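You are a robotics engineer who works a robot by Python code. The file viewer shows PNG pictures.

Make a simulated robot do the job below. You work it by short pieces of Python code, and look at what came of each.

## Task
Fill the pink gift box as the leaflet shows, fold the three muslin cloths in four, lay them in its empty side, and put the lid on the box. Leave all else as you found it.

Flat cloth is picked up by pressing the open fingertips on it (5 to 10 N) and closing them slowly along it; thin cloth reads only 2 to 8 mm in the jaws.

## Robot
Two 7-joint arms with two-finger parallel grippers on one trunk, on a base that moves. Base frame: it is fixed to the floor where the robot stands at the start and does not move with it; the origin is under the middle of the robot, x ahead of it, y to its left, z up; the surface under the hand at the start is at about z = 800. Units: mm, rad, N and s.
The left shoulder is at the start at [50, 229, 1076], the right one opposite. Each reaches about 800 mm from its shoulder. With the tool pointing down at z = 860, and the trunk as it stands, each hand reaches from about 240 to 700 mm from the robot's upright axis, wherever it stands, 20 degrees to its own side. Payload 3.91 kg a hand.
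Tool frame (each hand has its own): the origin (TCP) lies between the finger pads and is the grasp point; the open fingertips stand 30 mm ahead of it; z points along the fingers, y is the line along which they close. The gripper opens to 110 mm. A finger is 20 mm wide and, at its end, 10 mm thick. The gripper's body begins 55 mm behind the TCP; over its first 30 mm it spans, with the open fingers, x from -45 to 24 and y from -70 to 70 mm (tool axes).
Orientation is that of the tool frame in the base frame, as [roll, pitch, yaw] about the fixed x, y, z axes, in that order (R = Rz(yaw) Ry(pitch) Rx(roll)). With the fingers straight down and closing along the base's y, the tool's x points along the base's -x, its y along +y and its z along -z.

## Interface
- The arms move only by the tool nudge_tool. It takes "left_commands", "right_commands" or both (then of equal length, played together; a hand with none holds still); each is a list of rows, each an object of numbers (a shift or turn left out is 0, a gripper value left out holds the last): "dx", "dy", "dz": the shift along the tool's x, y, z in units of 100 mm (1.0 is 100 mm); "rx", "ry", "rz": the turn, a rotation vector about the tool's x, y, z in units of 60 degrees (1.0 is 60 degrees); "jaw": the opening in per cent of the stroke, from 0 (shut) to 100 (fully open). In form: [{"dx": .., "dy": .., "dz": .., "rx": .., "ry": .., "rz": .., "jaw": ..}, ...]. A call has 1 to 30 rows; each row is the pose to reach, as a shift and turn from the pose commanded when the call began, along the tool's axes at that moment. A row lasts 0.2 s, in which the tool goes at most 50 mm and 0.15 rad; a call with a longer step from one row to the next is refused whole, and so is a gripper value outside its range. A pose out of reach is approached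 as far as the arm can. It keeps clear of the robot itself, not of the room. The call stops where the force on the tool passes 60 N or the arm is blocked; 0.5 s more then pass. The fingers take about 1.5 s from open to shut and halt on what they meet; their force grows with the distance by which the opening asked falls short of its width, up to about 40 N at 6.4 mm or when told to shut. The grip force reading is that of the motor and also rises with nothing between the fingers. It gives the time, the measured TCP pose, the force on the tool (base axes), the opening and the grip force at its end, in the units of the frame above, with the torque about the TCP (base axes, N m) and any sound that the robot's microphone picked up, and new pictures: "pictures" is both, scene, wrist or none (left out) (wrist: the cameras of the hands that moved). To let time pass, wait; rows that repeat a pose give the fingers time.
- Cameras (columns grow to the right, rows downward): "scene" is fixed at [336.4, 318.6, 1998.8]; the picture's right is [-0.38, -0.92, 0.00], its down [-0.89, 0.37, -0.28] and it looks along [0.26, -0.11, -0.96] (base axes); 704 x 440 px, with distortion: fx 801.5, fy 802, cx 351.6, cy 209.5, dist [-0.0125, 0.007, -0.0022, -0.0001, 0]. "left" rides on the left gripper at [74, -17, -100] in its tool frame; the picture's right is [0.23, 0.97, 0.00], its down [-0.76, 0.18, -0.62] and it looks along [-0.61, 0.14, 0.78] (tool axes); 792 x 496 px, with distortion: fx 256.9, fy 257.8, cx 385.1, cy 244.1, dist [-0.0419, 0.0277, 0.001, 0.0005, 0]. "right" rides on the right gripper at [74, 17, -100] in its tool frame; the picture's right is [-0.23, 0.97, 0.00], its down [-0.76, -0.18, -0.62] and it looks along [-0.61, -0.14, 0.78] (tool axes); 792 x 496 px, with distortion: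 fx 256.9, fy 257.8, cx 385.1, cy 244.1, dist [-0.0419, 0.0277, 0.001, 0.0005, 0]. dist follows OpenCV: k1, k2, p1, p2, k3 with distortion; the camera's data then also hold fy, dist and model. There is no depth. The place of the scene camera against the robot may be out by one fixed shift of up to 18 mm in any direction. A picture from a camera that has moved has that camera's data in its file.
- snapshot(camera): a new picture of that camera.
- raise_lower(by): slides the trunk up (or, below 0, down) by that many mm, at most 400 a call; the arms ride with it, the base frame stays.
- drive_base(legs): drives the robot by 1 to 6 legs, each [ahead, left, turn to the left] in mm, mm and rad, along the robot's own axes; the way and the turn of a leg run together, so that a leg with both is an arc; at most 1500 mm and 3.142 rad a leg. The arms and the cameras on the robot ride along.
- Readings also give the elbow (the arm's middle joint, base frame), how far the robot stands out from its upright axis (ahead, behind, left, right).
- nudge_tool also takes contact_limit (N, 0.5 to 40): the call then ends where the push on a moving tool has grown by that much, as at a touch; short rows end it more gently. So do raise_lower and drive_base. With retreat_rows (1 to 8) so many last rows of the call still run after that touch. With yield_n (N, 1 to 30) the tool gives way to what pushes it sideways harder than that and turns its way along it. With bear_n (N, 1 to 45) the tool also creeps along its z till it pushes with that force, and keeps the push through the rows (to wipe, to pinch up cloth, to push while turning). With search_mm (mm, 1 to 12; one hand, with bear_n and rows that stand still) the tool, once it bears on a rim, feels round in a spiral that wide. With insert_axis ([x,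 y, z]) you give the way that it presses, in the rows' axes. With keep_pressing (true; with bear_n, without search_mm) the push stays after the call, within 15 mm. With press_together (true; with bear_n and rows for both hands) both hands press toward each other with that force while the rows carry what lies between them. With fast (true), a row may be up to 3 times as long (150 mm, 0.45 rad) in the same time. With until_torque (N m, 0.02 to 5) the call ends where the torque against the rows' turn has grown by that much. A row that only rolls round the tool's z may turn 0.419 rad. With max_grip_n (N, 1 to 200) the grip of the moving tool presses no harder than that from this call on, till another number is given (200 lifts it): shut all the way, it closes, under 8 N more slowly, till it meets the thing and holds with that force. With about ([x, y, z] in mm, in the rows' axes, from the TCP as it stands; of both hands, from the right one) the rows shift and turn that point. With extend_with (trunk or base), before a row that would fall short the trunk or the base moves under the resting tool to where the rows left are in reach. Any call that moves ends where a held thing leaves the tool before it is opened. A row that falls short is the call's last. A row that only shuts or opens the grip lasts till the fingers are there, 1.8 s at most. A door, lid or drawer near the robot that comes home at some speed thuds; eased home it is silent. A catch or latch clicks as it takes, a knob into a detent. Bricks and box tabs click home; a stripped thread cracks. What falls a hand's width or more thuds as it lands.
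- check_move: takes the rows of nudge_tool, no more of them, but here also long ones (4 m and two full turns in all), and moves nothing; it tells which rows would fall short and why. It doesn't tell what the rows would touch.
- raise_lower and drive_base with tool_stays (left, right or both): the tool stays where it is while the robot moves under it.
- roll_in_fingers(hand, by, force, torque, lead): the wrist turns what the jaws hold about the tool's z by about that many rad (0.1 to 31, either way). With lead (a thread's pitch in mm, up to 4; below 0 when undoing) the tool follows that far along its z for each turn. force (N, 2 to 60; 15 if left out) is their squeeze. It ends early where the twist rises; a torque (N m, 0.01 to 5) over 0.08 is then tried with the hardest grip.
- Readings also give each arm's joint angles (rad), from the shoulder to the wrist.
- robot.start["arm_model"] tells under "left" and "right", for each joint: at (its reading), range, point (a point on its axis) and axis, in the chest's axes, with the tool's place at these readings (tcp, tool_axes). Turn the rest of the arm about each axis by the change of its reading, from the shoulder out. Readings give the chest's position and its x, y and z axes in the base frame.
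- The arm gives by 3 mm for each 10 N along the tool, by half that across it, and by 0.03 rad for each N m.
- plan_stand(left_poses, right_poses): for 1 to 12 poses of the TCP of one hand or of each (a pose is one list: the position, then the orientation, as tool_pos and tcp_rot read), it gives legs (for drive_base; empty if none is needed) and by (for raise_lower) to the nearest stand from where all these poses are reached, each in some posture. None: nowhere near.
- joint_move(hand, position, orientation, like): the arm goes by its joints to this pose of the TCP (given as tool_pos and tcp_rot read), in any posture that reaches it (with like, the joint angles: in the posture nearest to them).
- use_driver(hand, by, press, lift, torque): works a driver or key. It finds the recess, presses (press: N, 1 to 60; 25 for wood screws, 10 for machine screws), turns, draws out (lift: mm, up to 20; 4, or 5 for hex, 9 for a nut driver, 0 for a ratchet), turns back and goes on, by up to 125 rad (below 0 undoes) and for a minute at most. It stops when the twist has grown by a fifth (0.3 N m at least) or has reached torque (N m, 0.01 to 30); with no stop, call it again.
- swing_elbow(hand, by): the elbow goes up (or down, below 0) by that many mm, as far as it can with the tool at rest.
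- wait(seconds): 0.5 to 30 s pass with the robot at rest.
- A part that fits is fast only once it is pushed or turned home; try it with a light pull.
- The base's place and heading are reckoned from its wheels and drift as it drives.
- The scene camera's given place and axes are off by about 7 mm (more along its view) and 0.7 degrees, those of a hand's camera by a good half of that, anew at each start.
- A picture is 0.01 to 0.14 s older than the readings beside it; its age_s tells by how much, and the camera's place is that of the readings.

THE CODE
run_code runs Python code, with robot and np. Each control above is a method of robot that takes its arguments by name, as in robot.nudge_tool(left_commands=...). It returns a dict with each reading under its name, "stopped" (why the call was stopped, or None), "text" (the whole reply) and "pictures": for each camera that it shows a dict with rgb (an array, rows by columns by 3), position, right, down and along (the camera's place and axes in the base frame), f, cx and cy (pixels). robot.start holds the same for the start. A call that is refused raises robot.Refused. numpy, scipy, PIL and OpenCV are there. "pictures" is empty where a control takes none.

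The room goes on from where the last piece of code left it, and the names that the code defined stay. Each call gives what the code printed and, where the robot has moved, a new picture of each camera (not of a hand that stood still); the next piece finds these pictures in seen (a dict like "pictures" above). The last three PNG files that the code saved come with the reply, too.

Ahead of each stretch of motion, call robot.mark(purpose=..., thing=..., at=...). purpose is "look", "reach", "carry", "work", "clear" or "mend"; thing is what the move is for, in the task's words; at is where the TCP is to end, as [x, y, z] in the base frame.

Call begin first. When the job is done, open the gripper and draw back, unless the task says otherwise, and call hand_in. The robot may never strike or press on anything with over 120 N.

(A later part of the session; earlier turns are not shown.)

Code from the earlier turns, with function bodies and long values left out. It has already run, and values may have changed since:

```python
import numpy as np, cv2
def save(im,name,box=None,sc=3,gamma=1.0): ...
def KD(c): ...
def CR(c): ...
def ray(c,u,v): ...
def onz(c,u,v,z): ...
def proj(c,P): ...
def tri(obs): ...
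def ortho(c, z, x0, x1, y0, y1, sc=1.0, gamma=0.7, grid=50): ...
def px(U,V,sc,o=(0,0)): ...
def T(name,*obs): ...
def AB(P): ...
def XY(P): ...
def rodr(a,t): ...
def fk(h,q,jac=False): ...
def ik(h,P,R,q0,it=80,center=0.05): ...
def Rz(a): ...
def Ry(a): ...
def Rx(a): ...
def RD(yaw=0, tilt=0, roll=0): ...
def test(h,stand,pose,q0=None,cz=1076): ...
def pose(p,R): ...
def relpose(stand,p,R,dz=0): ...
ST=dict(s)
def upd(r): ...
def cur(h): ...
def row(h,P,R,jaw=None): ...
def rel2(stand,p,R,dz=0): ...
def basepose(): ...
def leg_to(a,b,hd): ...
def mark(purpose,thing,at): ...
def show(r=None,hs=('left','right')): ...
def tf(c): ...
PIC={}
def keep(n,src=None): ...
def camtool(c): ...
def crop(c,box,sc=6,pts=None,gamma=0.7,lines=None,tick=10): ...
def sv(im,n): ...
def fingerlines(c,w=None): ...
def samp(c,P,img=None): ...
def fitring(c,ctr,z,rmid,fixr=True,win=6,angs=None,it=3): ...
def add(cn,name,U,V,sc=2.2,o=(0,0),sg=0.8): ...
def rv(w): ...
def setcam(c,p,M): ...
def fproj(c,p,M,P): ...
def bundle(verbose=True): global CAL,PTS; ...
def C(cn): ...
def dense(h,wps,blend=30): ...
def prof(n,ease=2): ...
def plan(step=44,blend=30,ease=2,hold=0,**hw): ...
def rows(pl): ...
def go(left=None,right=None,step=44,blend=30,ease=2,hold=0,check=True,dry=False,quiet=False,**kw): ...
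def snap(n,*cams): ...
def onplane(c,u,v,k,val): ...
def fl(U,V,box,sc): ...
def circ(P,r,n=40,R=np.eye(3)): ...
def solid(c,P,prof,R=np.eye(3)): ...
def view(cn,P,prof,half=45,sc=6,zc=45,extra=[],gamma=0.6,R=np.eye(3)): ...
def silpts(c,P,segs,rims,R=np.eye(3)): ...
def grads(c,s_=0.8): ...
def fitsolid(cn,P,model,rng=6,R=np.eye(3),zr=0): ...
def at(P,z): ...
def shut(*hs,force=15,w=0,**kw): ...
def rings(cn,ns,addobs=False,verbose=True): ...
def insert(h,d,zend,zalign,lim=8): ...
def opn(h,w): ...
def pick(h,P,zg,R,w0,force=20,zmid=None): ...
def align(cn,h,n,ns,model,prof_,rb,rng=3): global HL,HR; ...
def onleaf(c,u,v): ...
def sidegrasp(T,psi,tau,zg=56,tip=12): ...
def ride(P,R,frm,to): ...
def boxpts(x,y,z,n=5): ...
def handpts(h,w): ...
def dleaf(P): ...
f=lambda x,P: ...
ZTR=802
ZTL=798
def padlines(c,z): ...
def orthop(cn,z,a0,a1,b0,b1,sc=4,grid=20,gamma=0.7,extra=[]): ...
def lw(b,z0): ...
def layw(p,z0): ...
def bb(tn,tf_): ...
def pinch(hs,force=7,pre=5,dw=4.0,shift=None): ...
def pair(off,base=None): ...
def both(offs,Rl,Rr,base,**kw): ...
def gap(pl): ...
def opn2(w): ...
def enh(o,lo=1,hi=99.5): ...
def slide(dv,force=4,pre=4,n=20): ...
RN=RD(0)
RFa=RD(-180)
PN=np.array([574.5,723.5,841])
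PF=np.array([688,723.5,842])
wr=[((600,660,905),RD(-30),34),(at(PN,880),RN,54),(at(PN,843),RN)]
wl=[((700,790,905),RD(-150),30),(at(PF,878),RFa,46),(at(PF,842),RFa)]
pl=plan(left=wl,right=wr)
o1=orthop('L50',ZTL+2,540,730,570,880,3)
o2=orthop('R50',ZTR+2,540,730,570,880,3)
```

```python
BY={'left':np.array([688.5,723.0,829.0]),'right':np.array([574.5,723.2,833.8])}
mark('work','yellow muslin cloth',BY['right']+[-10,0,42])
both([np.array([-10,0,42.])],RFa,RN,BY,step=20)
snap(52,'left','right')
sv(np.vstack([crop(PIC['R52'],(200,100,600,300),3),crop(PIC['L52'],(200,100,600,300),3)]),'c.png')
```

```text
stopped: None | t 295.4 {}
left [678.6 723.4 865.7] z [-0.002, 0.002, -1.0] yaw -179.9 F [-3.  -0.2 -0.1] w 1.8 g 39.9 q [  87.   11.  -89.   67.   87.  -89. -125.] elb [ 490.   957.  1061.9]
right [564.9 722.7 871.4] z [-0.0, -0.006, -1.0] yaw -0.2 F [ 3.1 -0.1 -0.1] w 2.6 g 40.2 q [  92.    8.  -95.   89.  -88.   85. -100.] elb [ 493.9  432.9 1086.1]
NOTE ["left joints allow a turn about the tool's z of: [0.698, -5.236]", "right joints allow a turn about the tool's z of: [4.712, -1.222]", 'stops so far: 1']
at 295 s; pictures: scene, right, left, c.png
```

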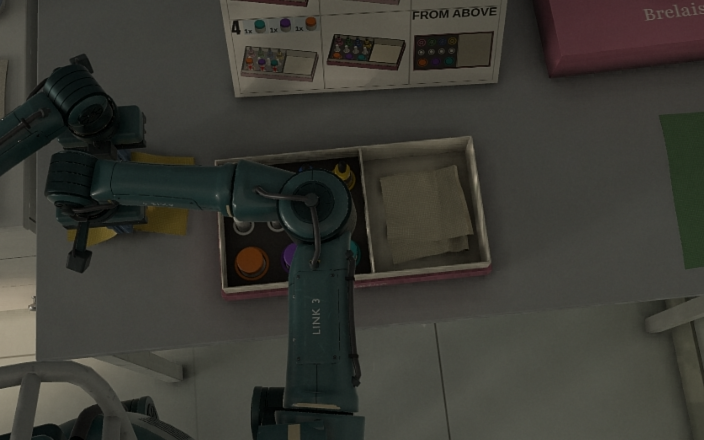

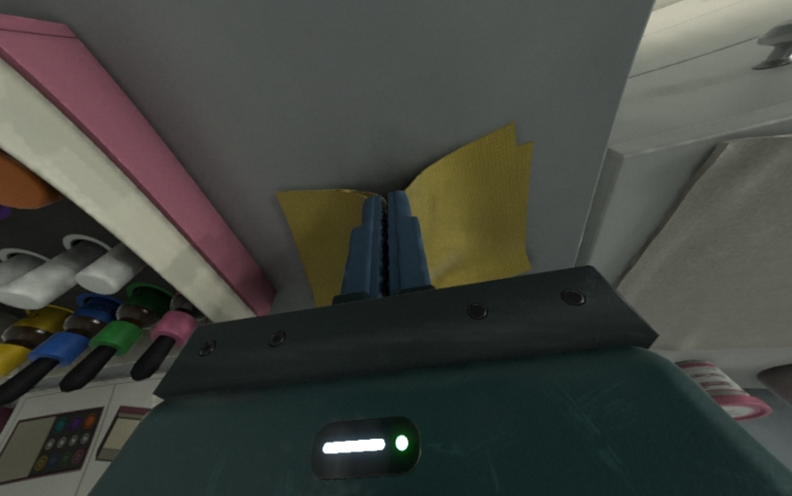

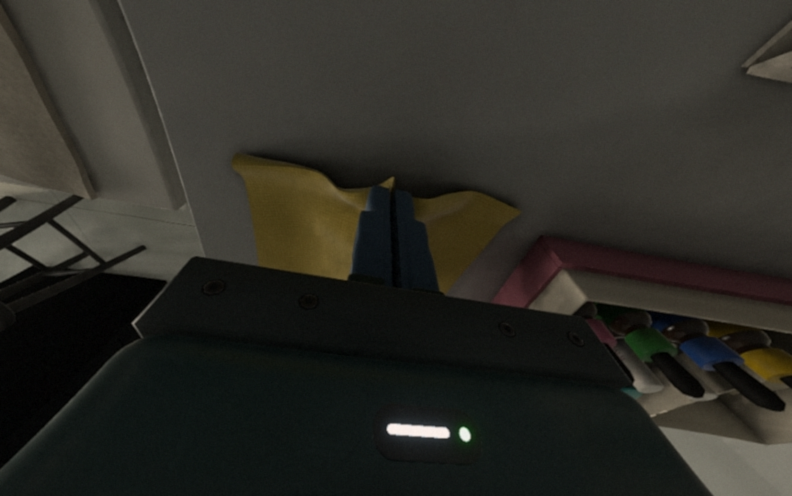

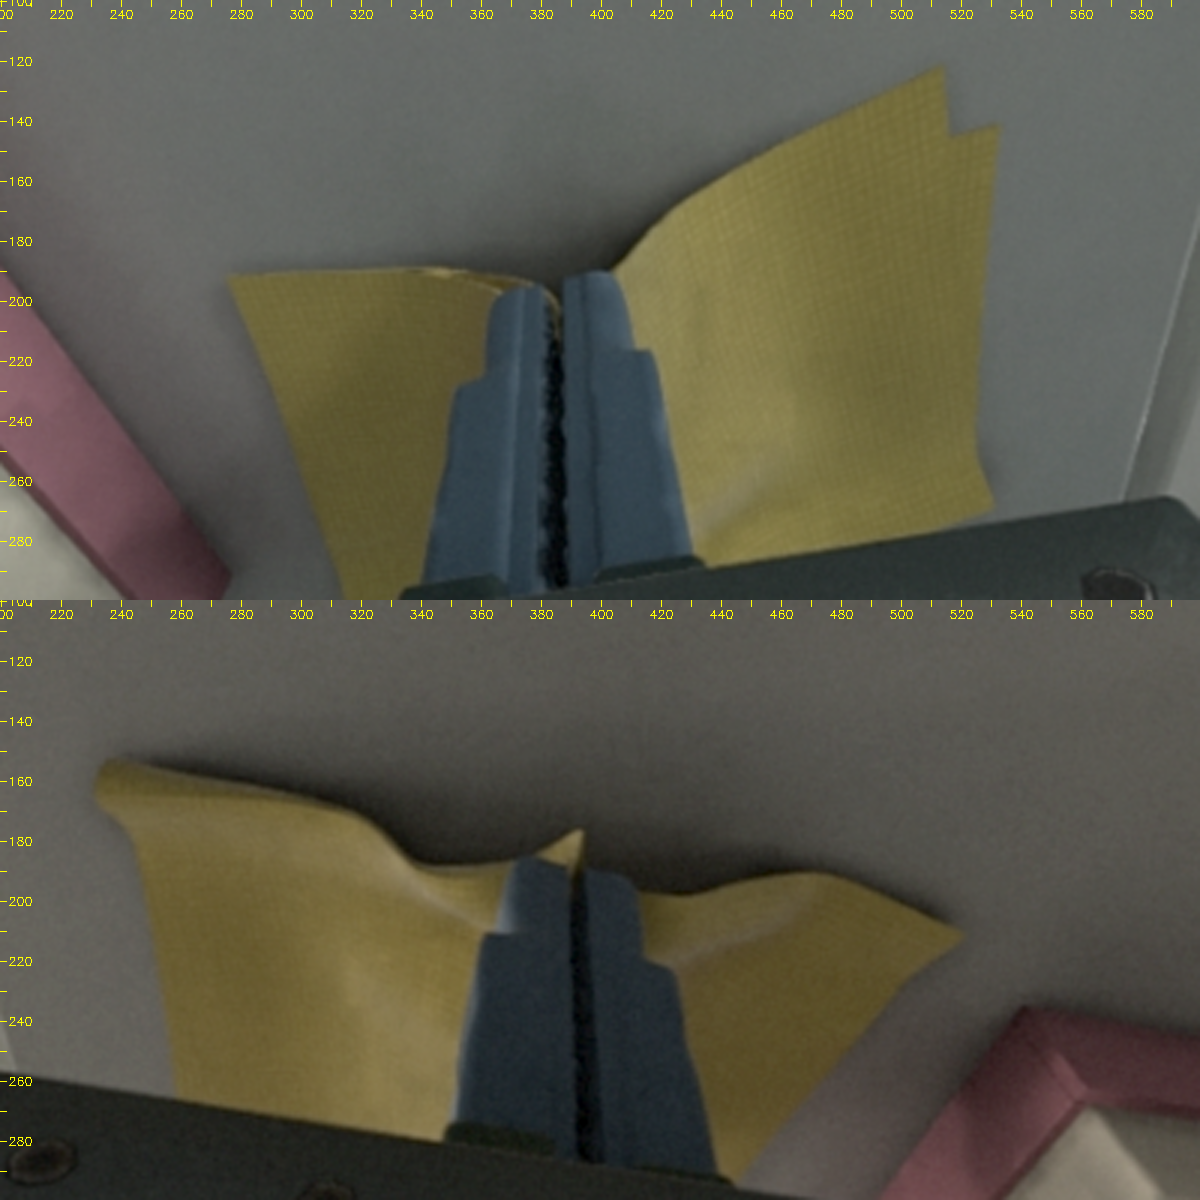

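```python
BY={'left':np.array([688.2,723.0,829.0]),'right':np.array([574.8,723.2,833.8])}
mark('carry','yellow muslin cloth',[501,337,1066])
both([np.array([-22,0,135.]),np.array([-73.5,-15,232.])],RFa,RN,BY)
snap(53,'left','right')
sv(np.vstack([crop(PIC['R53'],(200,60,600,300),2),crop(PIC['L53'],(200,60,600,300),2)]),'c.png')
print(basepose(),leg_to(135,312,0.5))
```

```text
stopped: None | t 297.3 {}
left [ 614.9  707.4 1061.2] z [0.0, -0.0, -1.0] yaw -179.8 F [-0.4  0.5 -0.3] w 1.8 g 40.1 q [ 108.   12.  -85.   75.  105. -103. -115.] elb [ 473.6  962.7 1176. ]
right [ 501.5  708.9 1066.8] z [-0.005, 0.004, -1.0] yaw 0.4 F [ 0.7  0.  -0.5] w 2.6 g 40.2 q [111.  11. -81.  95. -67. 101. -93.] elb [ 470.8  416.7 1193. ]
NOTE ["left joints allow a turn about the tool's z of: [0.873, -5.411]", "right joints allow a turn about the tool's z of: [2.618, -1.396]", 'stops so far: 1']
(np.float64(135.22664220909678), np.float64(682.5759556539133), np.float64(0.4583662361046558)) [-3.3258446879608683, -370.56110842228566, 0.0007266462599716958]
at 298 s; pictures: scene, right, left, c.png
```

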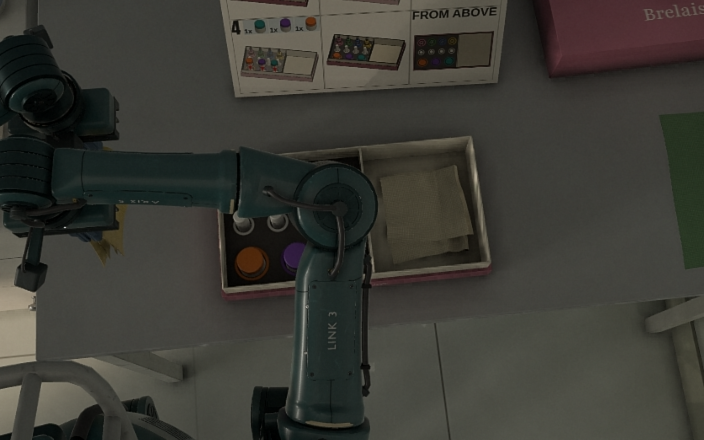

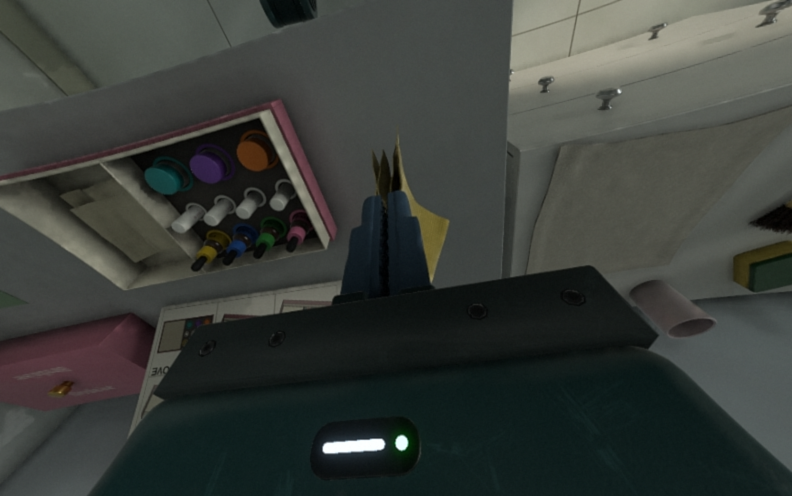

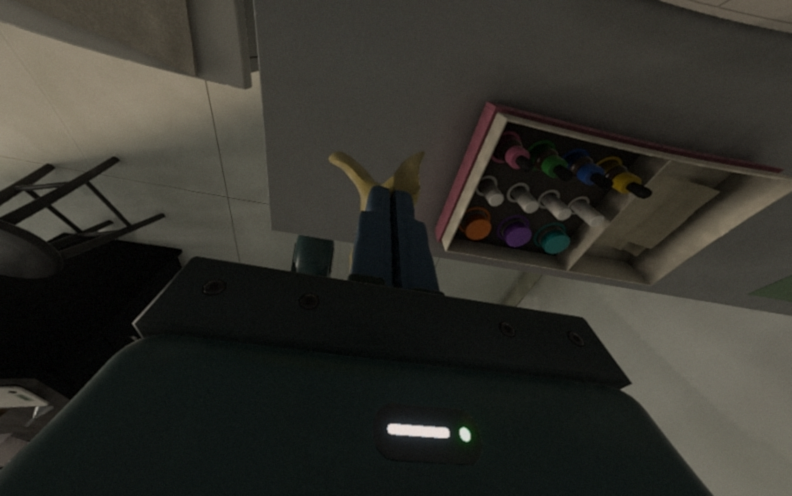

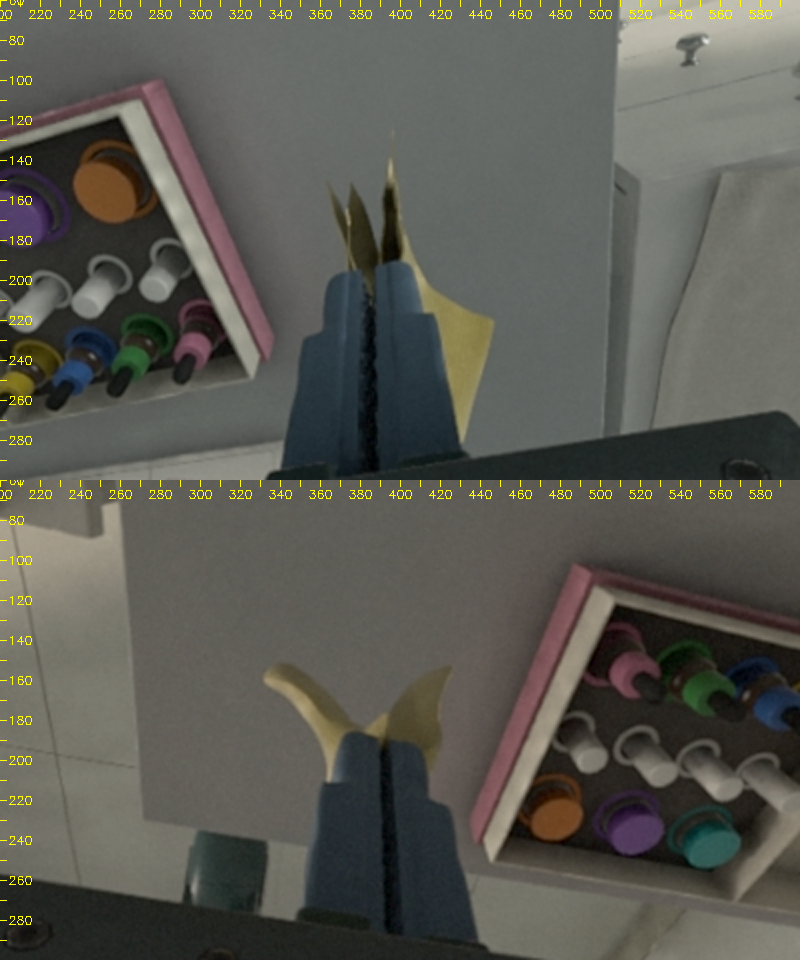

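```python
r=upd(robot.drive_base(legs=[leg_to(135,308,0.5)]));show(r);print(basepose())
snap(54,'left','right','scene')
o1=orthop('L54',858,420,720,130,450,2.5);o2=orthop('R54',862,420,720,130,450,2.5)
sv(np.hstack([o1,o2]),'c.png')
sv(np.vstack([crop(PIC['R54'],(200,60,600,300),2),crop(PIC['L54'],(200,60,600,300),2)]),'b.png')
```

```text
stopped: None | t 302.0 {}
left [ 613.4  327.6 1061.1] z [0.002, 0.001, -1.0] yaw -179.5 F [ 0.3 -0.3 -0.6] w 1.8 g 39.7 q [ 108.   12.  -85.   75.  105. -103. -115.] elb [ 471.8  582.7 1176.1]
right [ 500.6  327.9 1066.3] z [-0.005, 0.004, -1.0] yaw 0.7 F [ 0.  -0.5 -0.1] w 2.6 g 40.1 q [111.  12. -81.  95. -67. 101. -93.] elb [ 471.1   35.1 1192. ]
(np.float64(128.75686543548787), np.float64(304.38876392407735), np.float64(0.630253574643903))
at 303 s; pictures: scene, right, left, c.png, b.png
```

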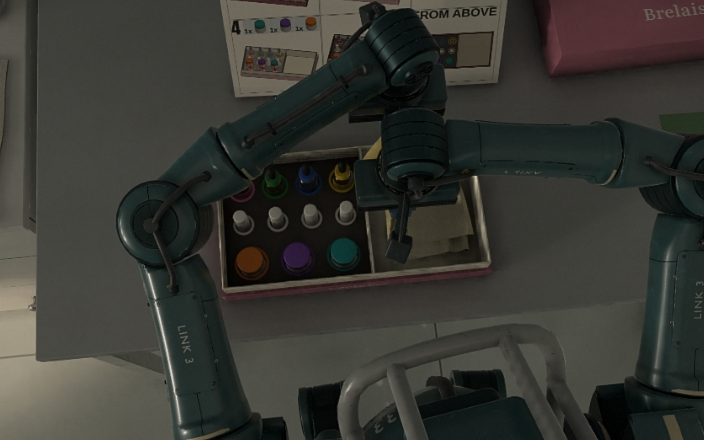

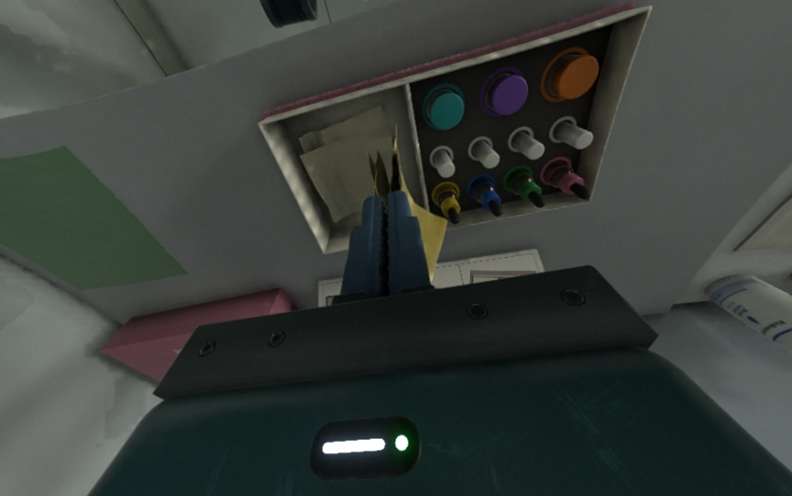

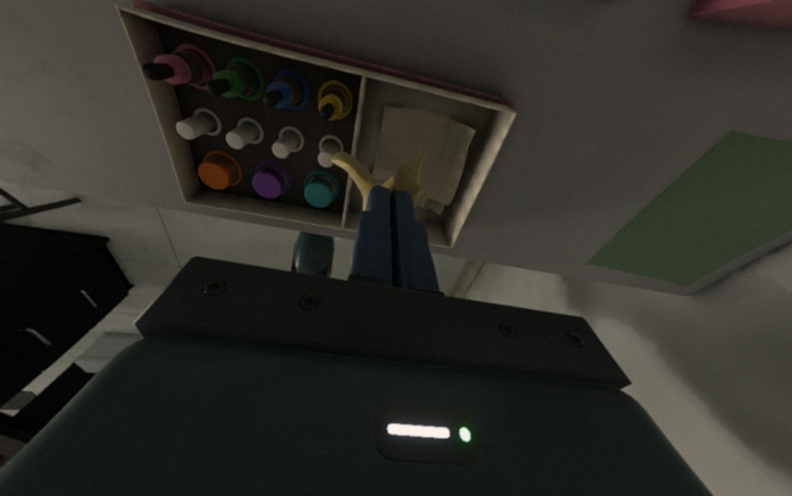

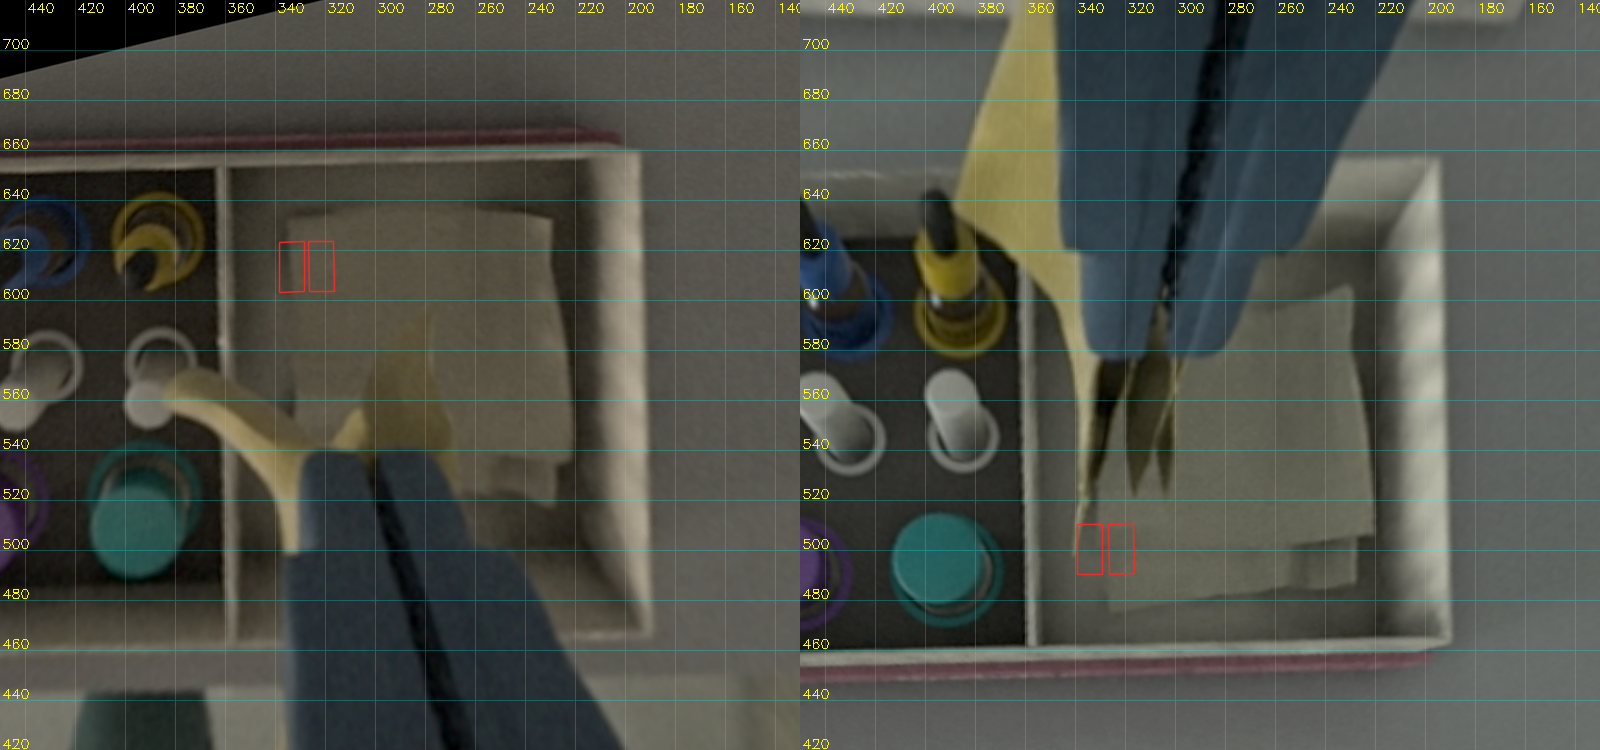

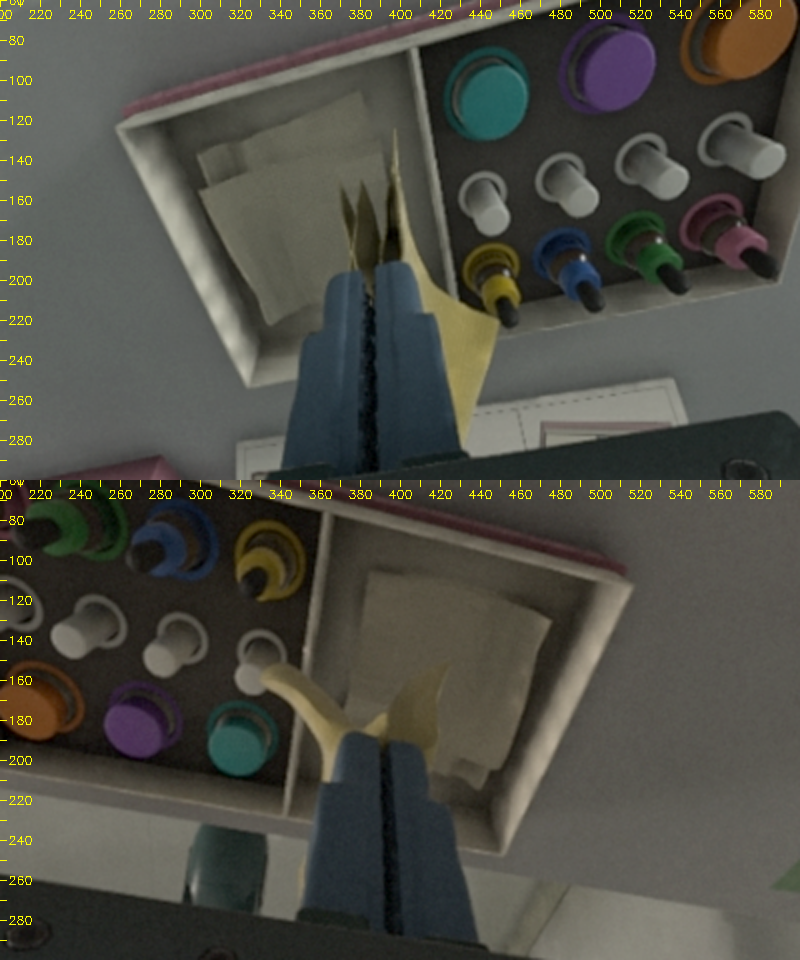

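```python
cL,cR=C('L54'),C('R54')
print('far-left corner',tri([(cL,331,157),(cR,447,221)]))
for nm,c,uv in [('farright',cL,(425,152)),('nearL',cR,(396,126)),('nearR1',cR,(365,152)),('nearR2',cR,(376,152))]:
    print(nm,[onz(c,*uv,z).round(0) for z in (915,925,935)])
print(ST['robot x, y, heading'])
sv(np.hstack([crop(PIC['R54'],(340,110,470,290),5),crop(PIC['L54'],(315,120,445,300),5)]),'b.png')
```

```text
far-left corner (array([591.5, 375.8, 928.4]), [0.5406551228095438, 0.5406551228096246])
farright [array([612., 290., 915.]), array([615., 292., 925.]), array([618., 294., 935.])]
nearL [array([487., 340., 915.]), array([485., 340., 925.]), array([482., 340., 935.])]
nearR1 [array([504., 306., 915.]), array([501., 308., 925.]), array([498., 309., 935.])]
nearR2 [array([506., 317., 915.]), array([503., 318., 925.]), array([500., 319., 935.])]
[209.4, 255.7, -0.275]
at 303 s; pictures: b.png
```

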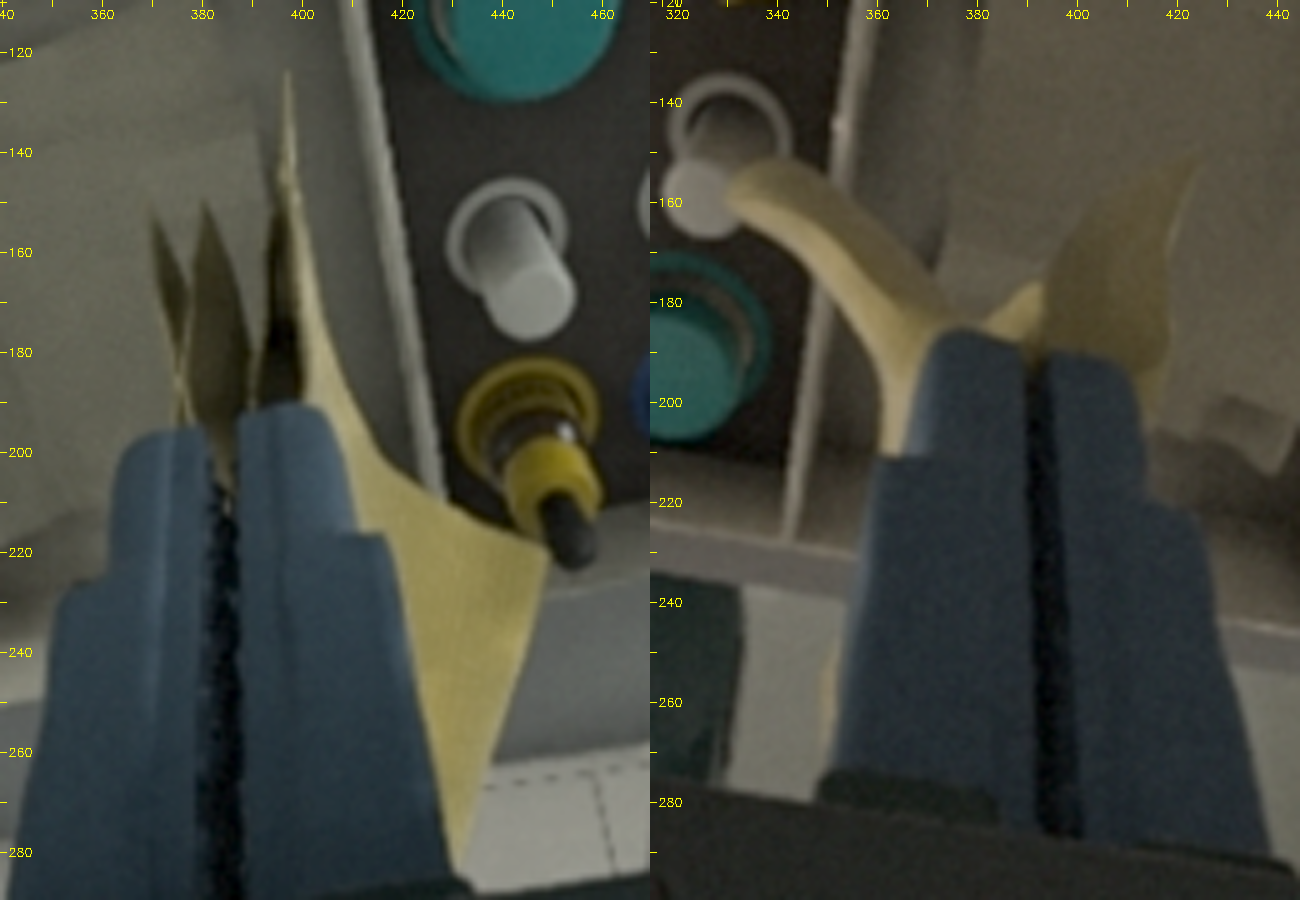

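```python
sv(np.hstack([crop(PIC['R54'],(420,170,480,240),10),crop(PIC['L54'],(305,70,365,140),10)]),'b.png')
A_L,A_R=614.0,501.0
def two(b,ztip,roll=0,da=0):
    # fingertip b, height (right hand's told frame), both hands back to back
    Rl=Rx(np.radians(roll))@RFa;Rr=Rx(np.radians(roll))@RN
    return (np.array([A_L+da,b,ztip-4.5])-30*Rl[:,2],Rl),(np.array([A_R+da,b,ztip])-30*Rr[:,2],Rr)
print(two(300,900,5)[0][1][:,2])
path=[(170,1010),(135,940),(200,905),(290,880)]
w=[two(*p) for p in path]
go(left=[x[0] for x in w],right=[x[1] for x in w],dry=True)
```

```text
[ 0.   0.1 -1. ]
12 rows: every row is in reach
at 303 s; pictures: scene, b.png
```

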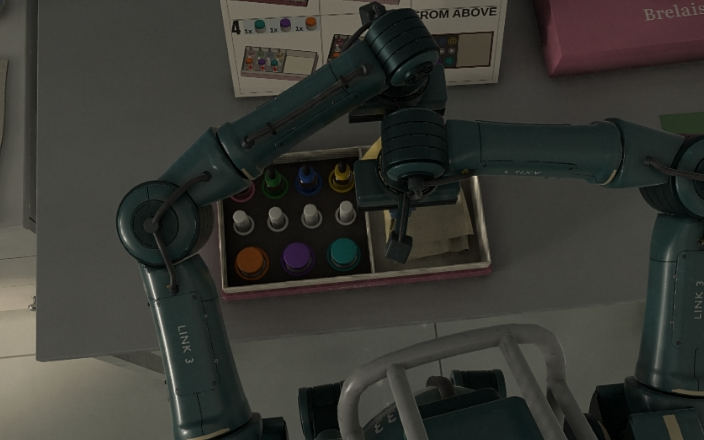

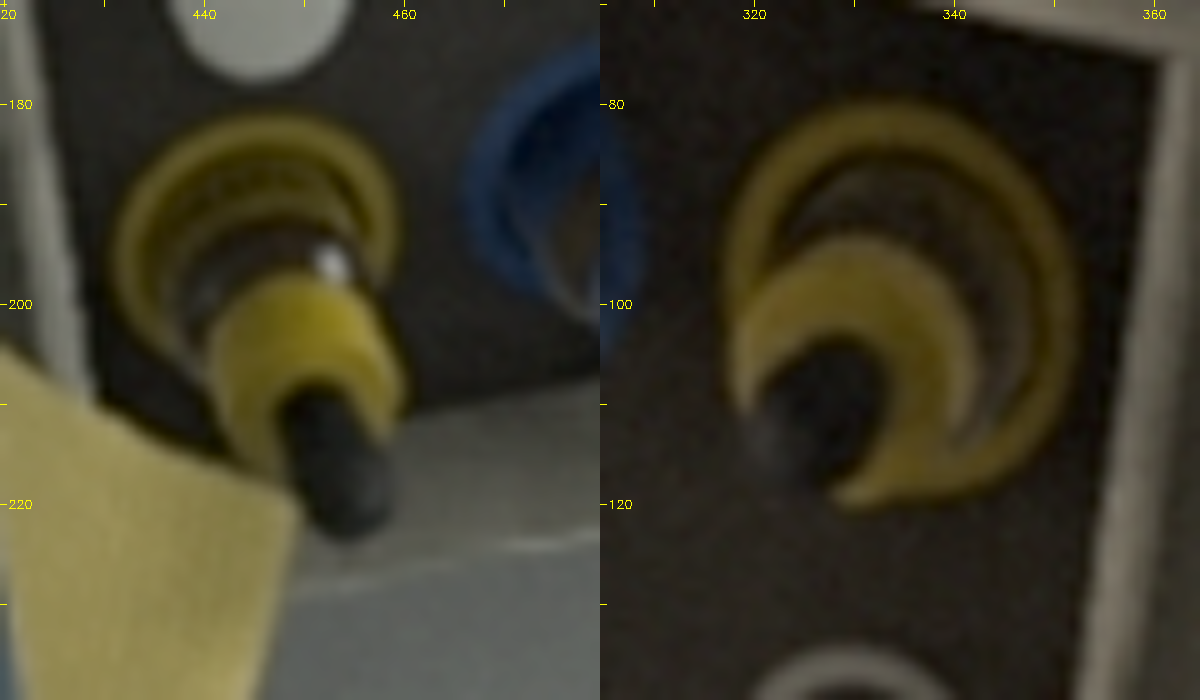

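```python
print(tri([(cR,454.5,219),(cL,324,114)]))
path=[(175,1005),(125,945),(195,905),(258,886)]
w=[two(*p) for p in path]
mark('carry','yellow muslin cloth',two(322,820,5)[1][0])
go(left=[x[0] for x in w],right=[x[1] for x in w],step=32,blend=20)
snap(55,'left','right')
sv(np.vstack([crop(PIC['R55'],(150,60,550,300),3),crop(PIC['L55'],(250,60,650,300),3)]),'b.png')
```

```text
(array([617. , 391.3, 890.3]), [0.027510393739852004, 0.02751039373995883])
Traceback (most recent call last):
  File "code96", line 5, in <module>
    go(left=[x[0] for x in w],right=[x[1] for x in w],step=32,blend=20)
    ~~^^^^^^^^^^^^^^^^^^^^^^^^^^^^^^^^^^^^^^^^^^^^^^^^^^^^^^^^^^^^^^^^^
  File "code14", line 35, in go
    if 'every row is in reach' not in t: raise RuntimeError(t)
                                         ^^^^^^^^^^^^^^^^^^^^^
RuntimeError: left hand would fall short: row 8 (row 8: joint 2 at its end (1 is at the shoulder); short by 13.0 mm and 0.0 rad; another posture of the arm reaches the last pose; with extend_with the robot looks for a place from which the rows are in reach)
at 303 s; pictures: scene
```

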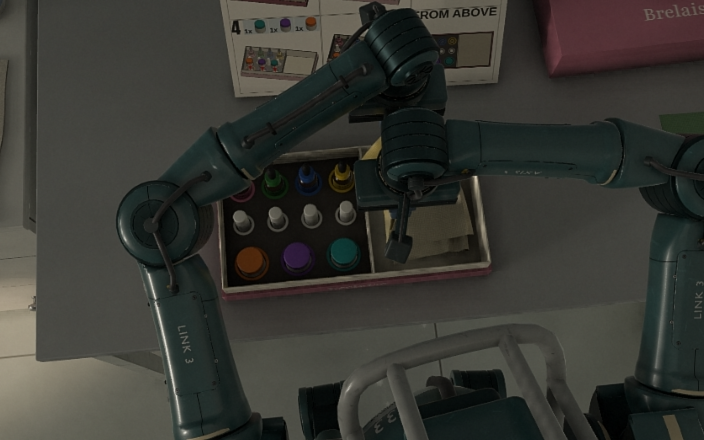

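```python
r=upd(robot.drive_base(legs=[[0,-100,0]]));show(r);print(basepose())
snap(55,'left','right','scene')
o1=orthop('L55',858,420,720,130,450,2.5);o2=orthop('R55',862,420,720,130,450,2.5)
sv(np.hstack([o1,o2]),'c.png')
```

```text
stopped: None | t 304.2 {}
left [ 614.   225.3 1061. ] z [0.002, 0.002, -1.0] yaw -179.4 F [ 0.6 -0.6  0. ] w 1.8 g 39.8 q [ 108.   12.  -85.   75.  105. -103. -115.] elb [ 471.7  480.6 1176.3]
right [ 501.4  225.3 1066.2] z [-0.005, 0.006, -1.0] yaw 0.8 F [ 0.3 -0.6 -0.2] w 2.6 g 39.9 q [111.  12. -81.  95. -67. 101. -93.] elb [ 471.9  -66.5 1192. ]
(np.float64(133.01787984554574), np.float64(200.57391066984746), np.float64(0.7448451336700677))
at 305 s; pictures: scene, right, left, c.png
```

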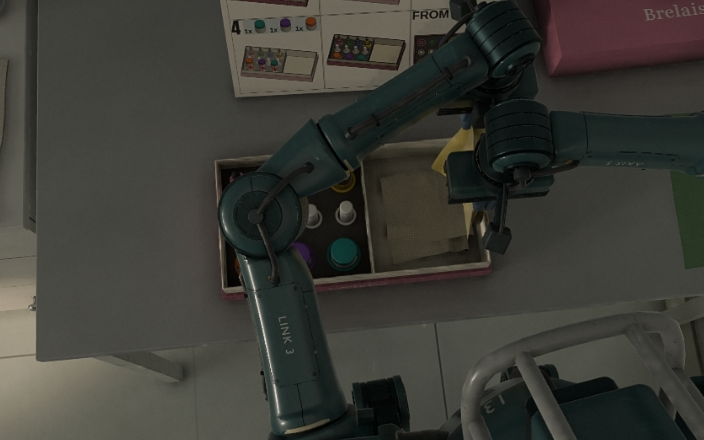

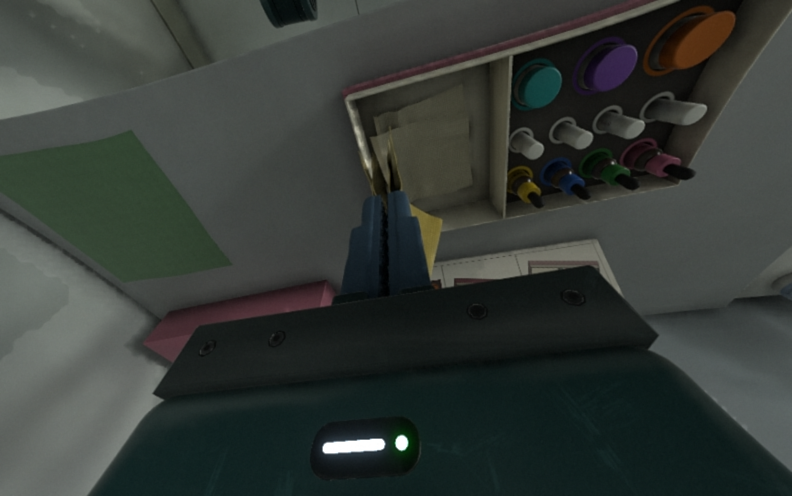

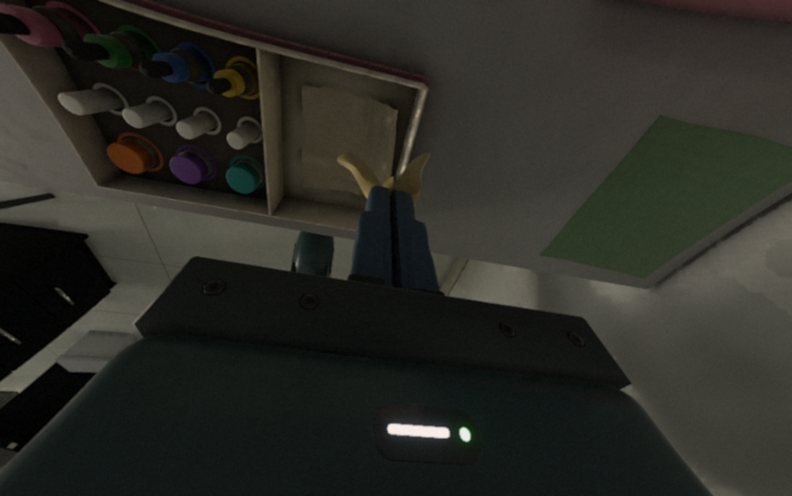

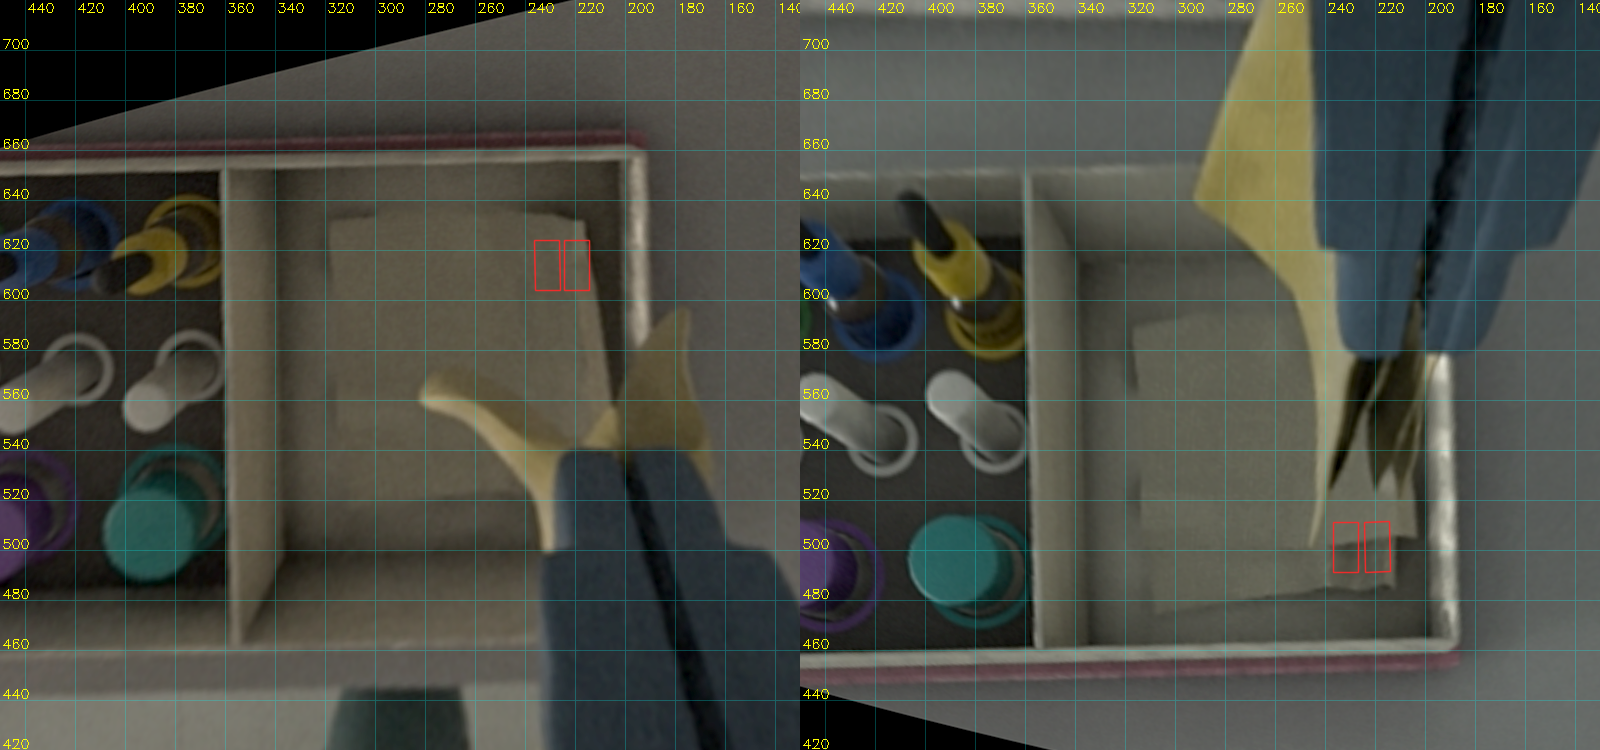

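```python
A_L,A_R=614.5,501.3
path=[(150,1000),(122,945),(195,905),(256,886)]
w=[two(*p) for p in path]
mark('carry','yellow muslin cloth',two(322,820,5)[1][0])
go(left=[x[0] for x in w],right=[x[1] for x in w],step=32,blend=20)
snap(56,'left','right')
sv(np.vstack([crop(PIC['R56'],(150,60,550,300),3),crop(PIC['L56'],(250,60,650,300),3)]),'b.png')
```

```text
stopped: None | t 307.7 {}
left [614.2 256.7 911.4] z [0.0, 0.002, -1.0] yaw 179.9 F [ 0.1 -0.4 -0.5] w 1.8 g 40.0 q [  95.   21.  -93.   88.   95.  -89. -113.] elb [ 476.4  523.8 1104.1]
right [501.5 257.3 915.7] z [-0.004, -0.004, -1.0] yaw -0.1 F [ 0.9 -0.6 -0.3] w 2.6 g 40.4 q [ 96.   7. -91.  99. -84.  89. -88.] elb [ 494.   -42.4 1110.9]
NOTE ["left joints allow a turn about the tool's z of: [0.873, -5.061]", "right joints allow a turn about the tool's z of: [5.236, -1.396]", 'stops so far: 1']
at 308 s; pictures: scene, right, left, b.png
```

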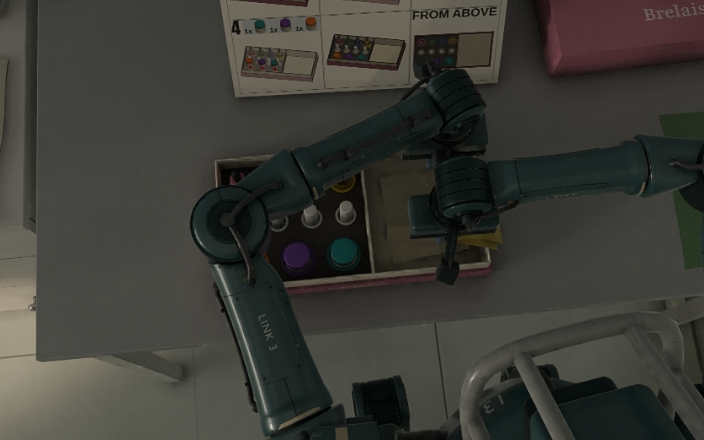

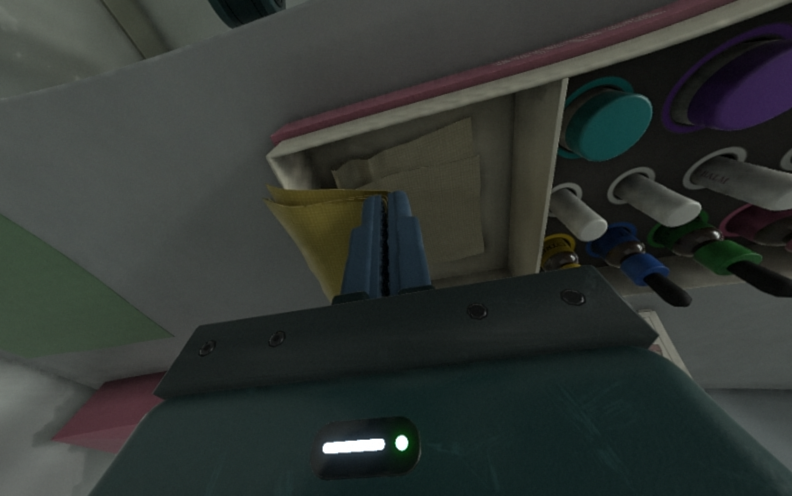

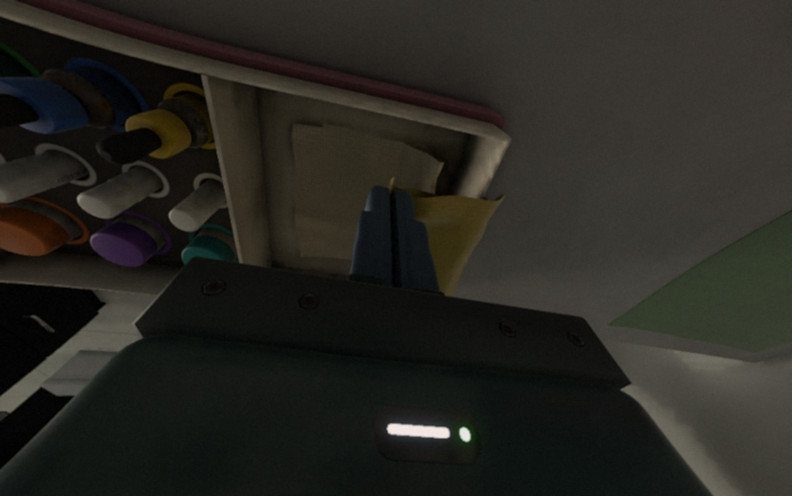

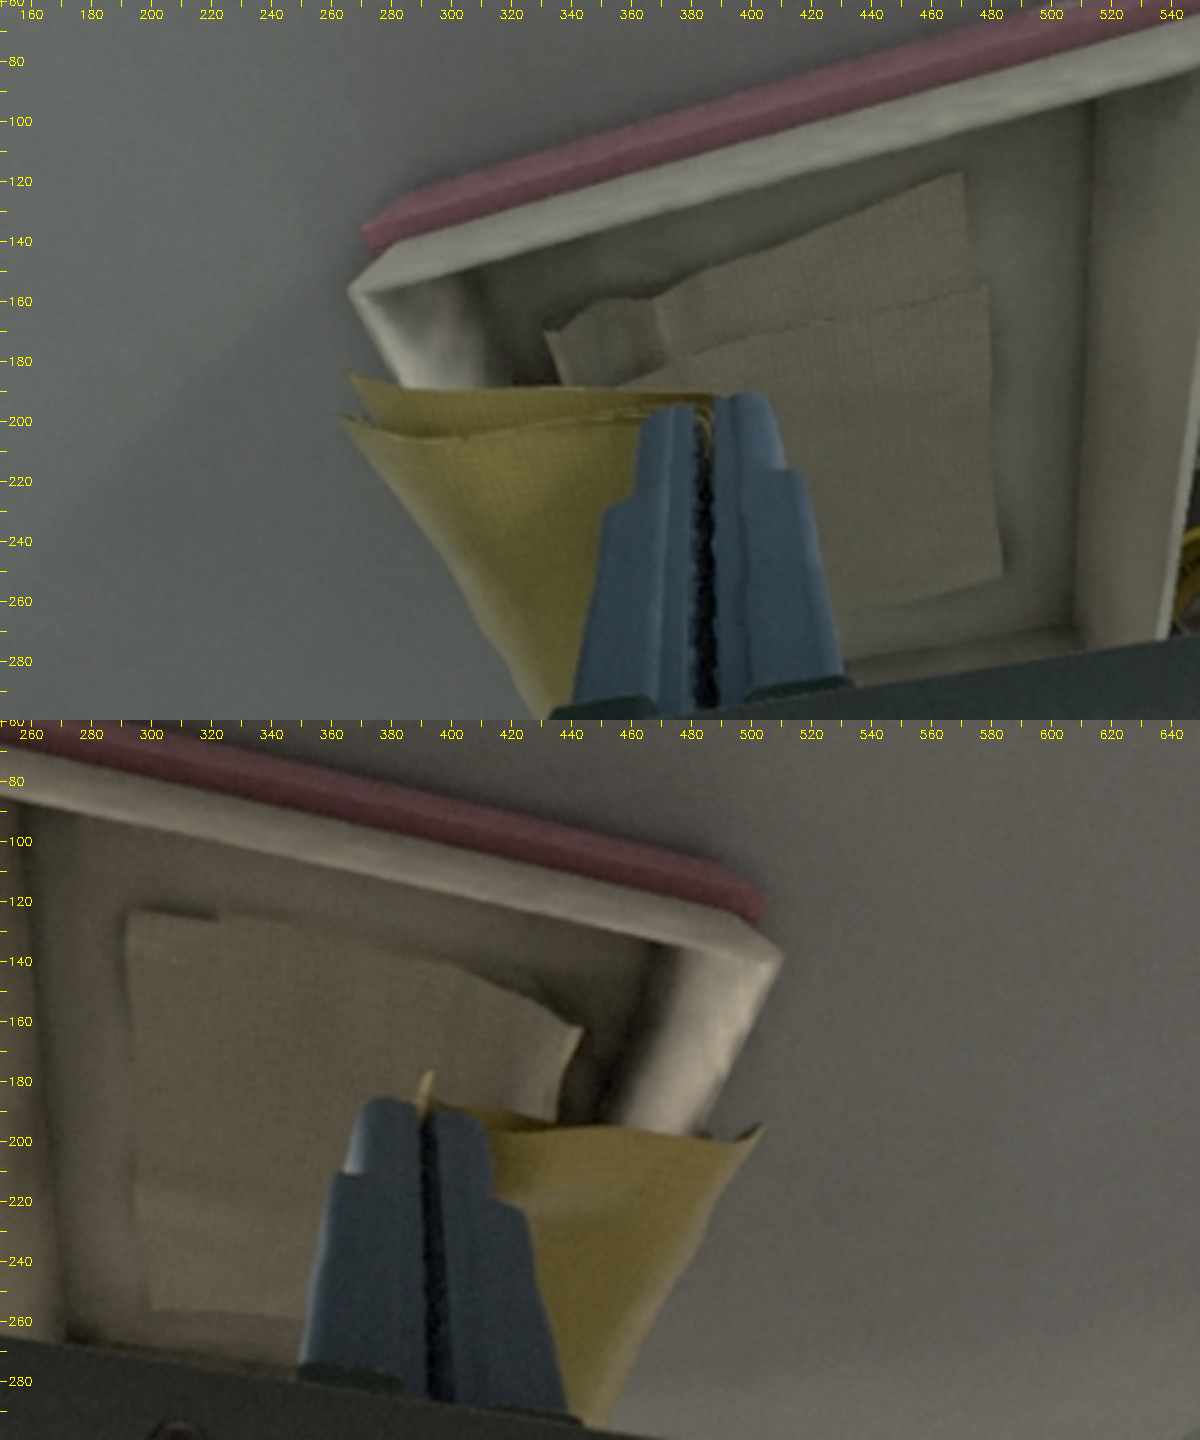

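```python
path=[(288,868,2),(310,838,4),(322,819,5)]
w=[two(*p) for p in path]
go(left=[x[0] for x in w],right=[x[1] for x in w],step=18,blend=15)
snap(57,'left','right')
sv(np.vstack([crop(PIC['R57'],(150,60,550,300),3),crop(PIC['L57'],(250,60,650,300),3)]),'b.png')
```

```text
stopped: None | t 309.8 {}
left [614.4 319.5 844.1] z [-0.004, 0.079, -0.997] yaw 180.0 F [-0.3  0.   0.2] w 1.8 g 39.8 q [  91.   28.  -99.   92.   89.  -85. -116.] elb [ 463.6  560.6 1078.2]
right [502.2 319.1 848.9] z [0.005, 0.087, -0.996] yaw -0.1 F [ 0.7 -0.7  0.8] w 2.6 g 40.5 q [ 89.  -1. -96.  91. -92.  79. -87.] elb [ 495.1    3.7 1068.9]
NOTE ["left joints allow a turn about the tool's z of: [0.873, -5.061]", "right joints allow a turn about the tool's z of: [4.538, -1.396]", 'stops so far: 1']
at 310 s; pictures: scene, right, left, b.png
```

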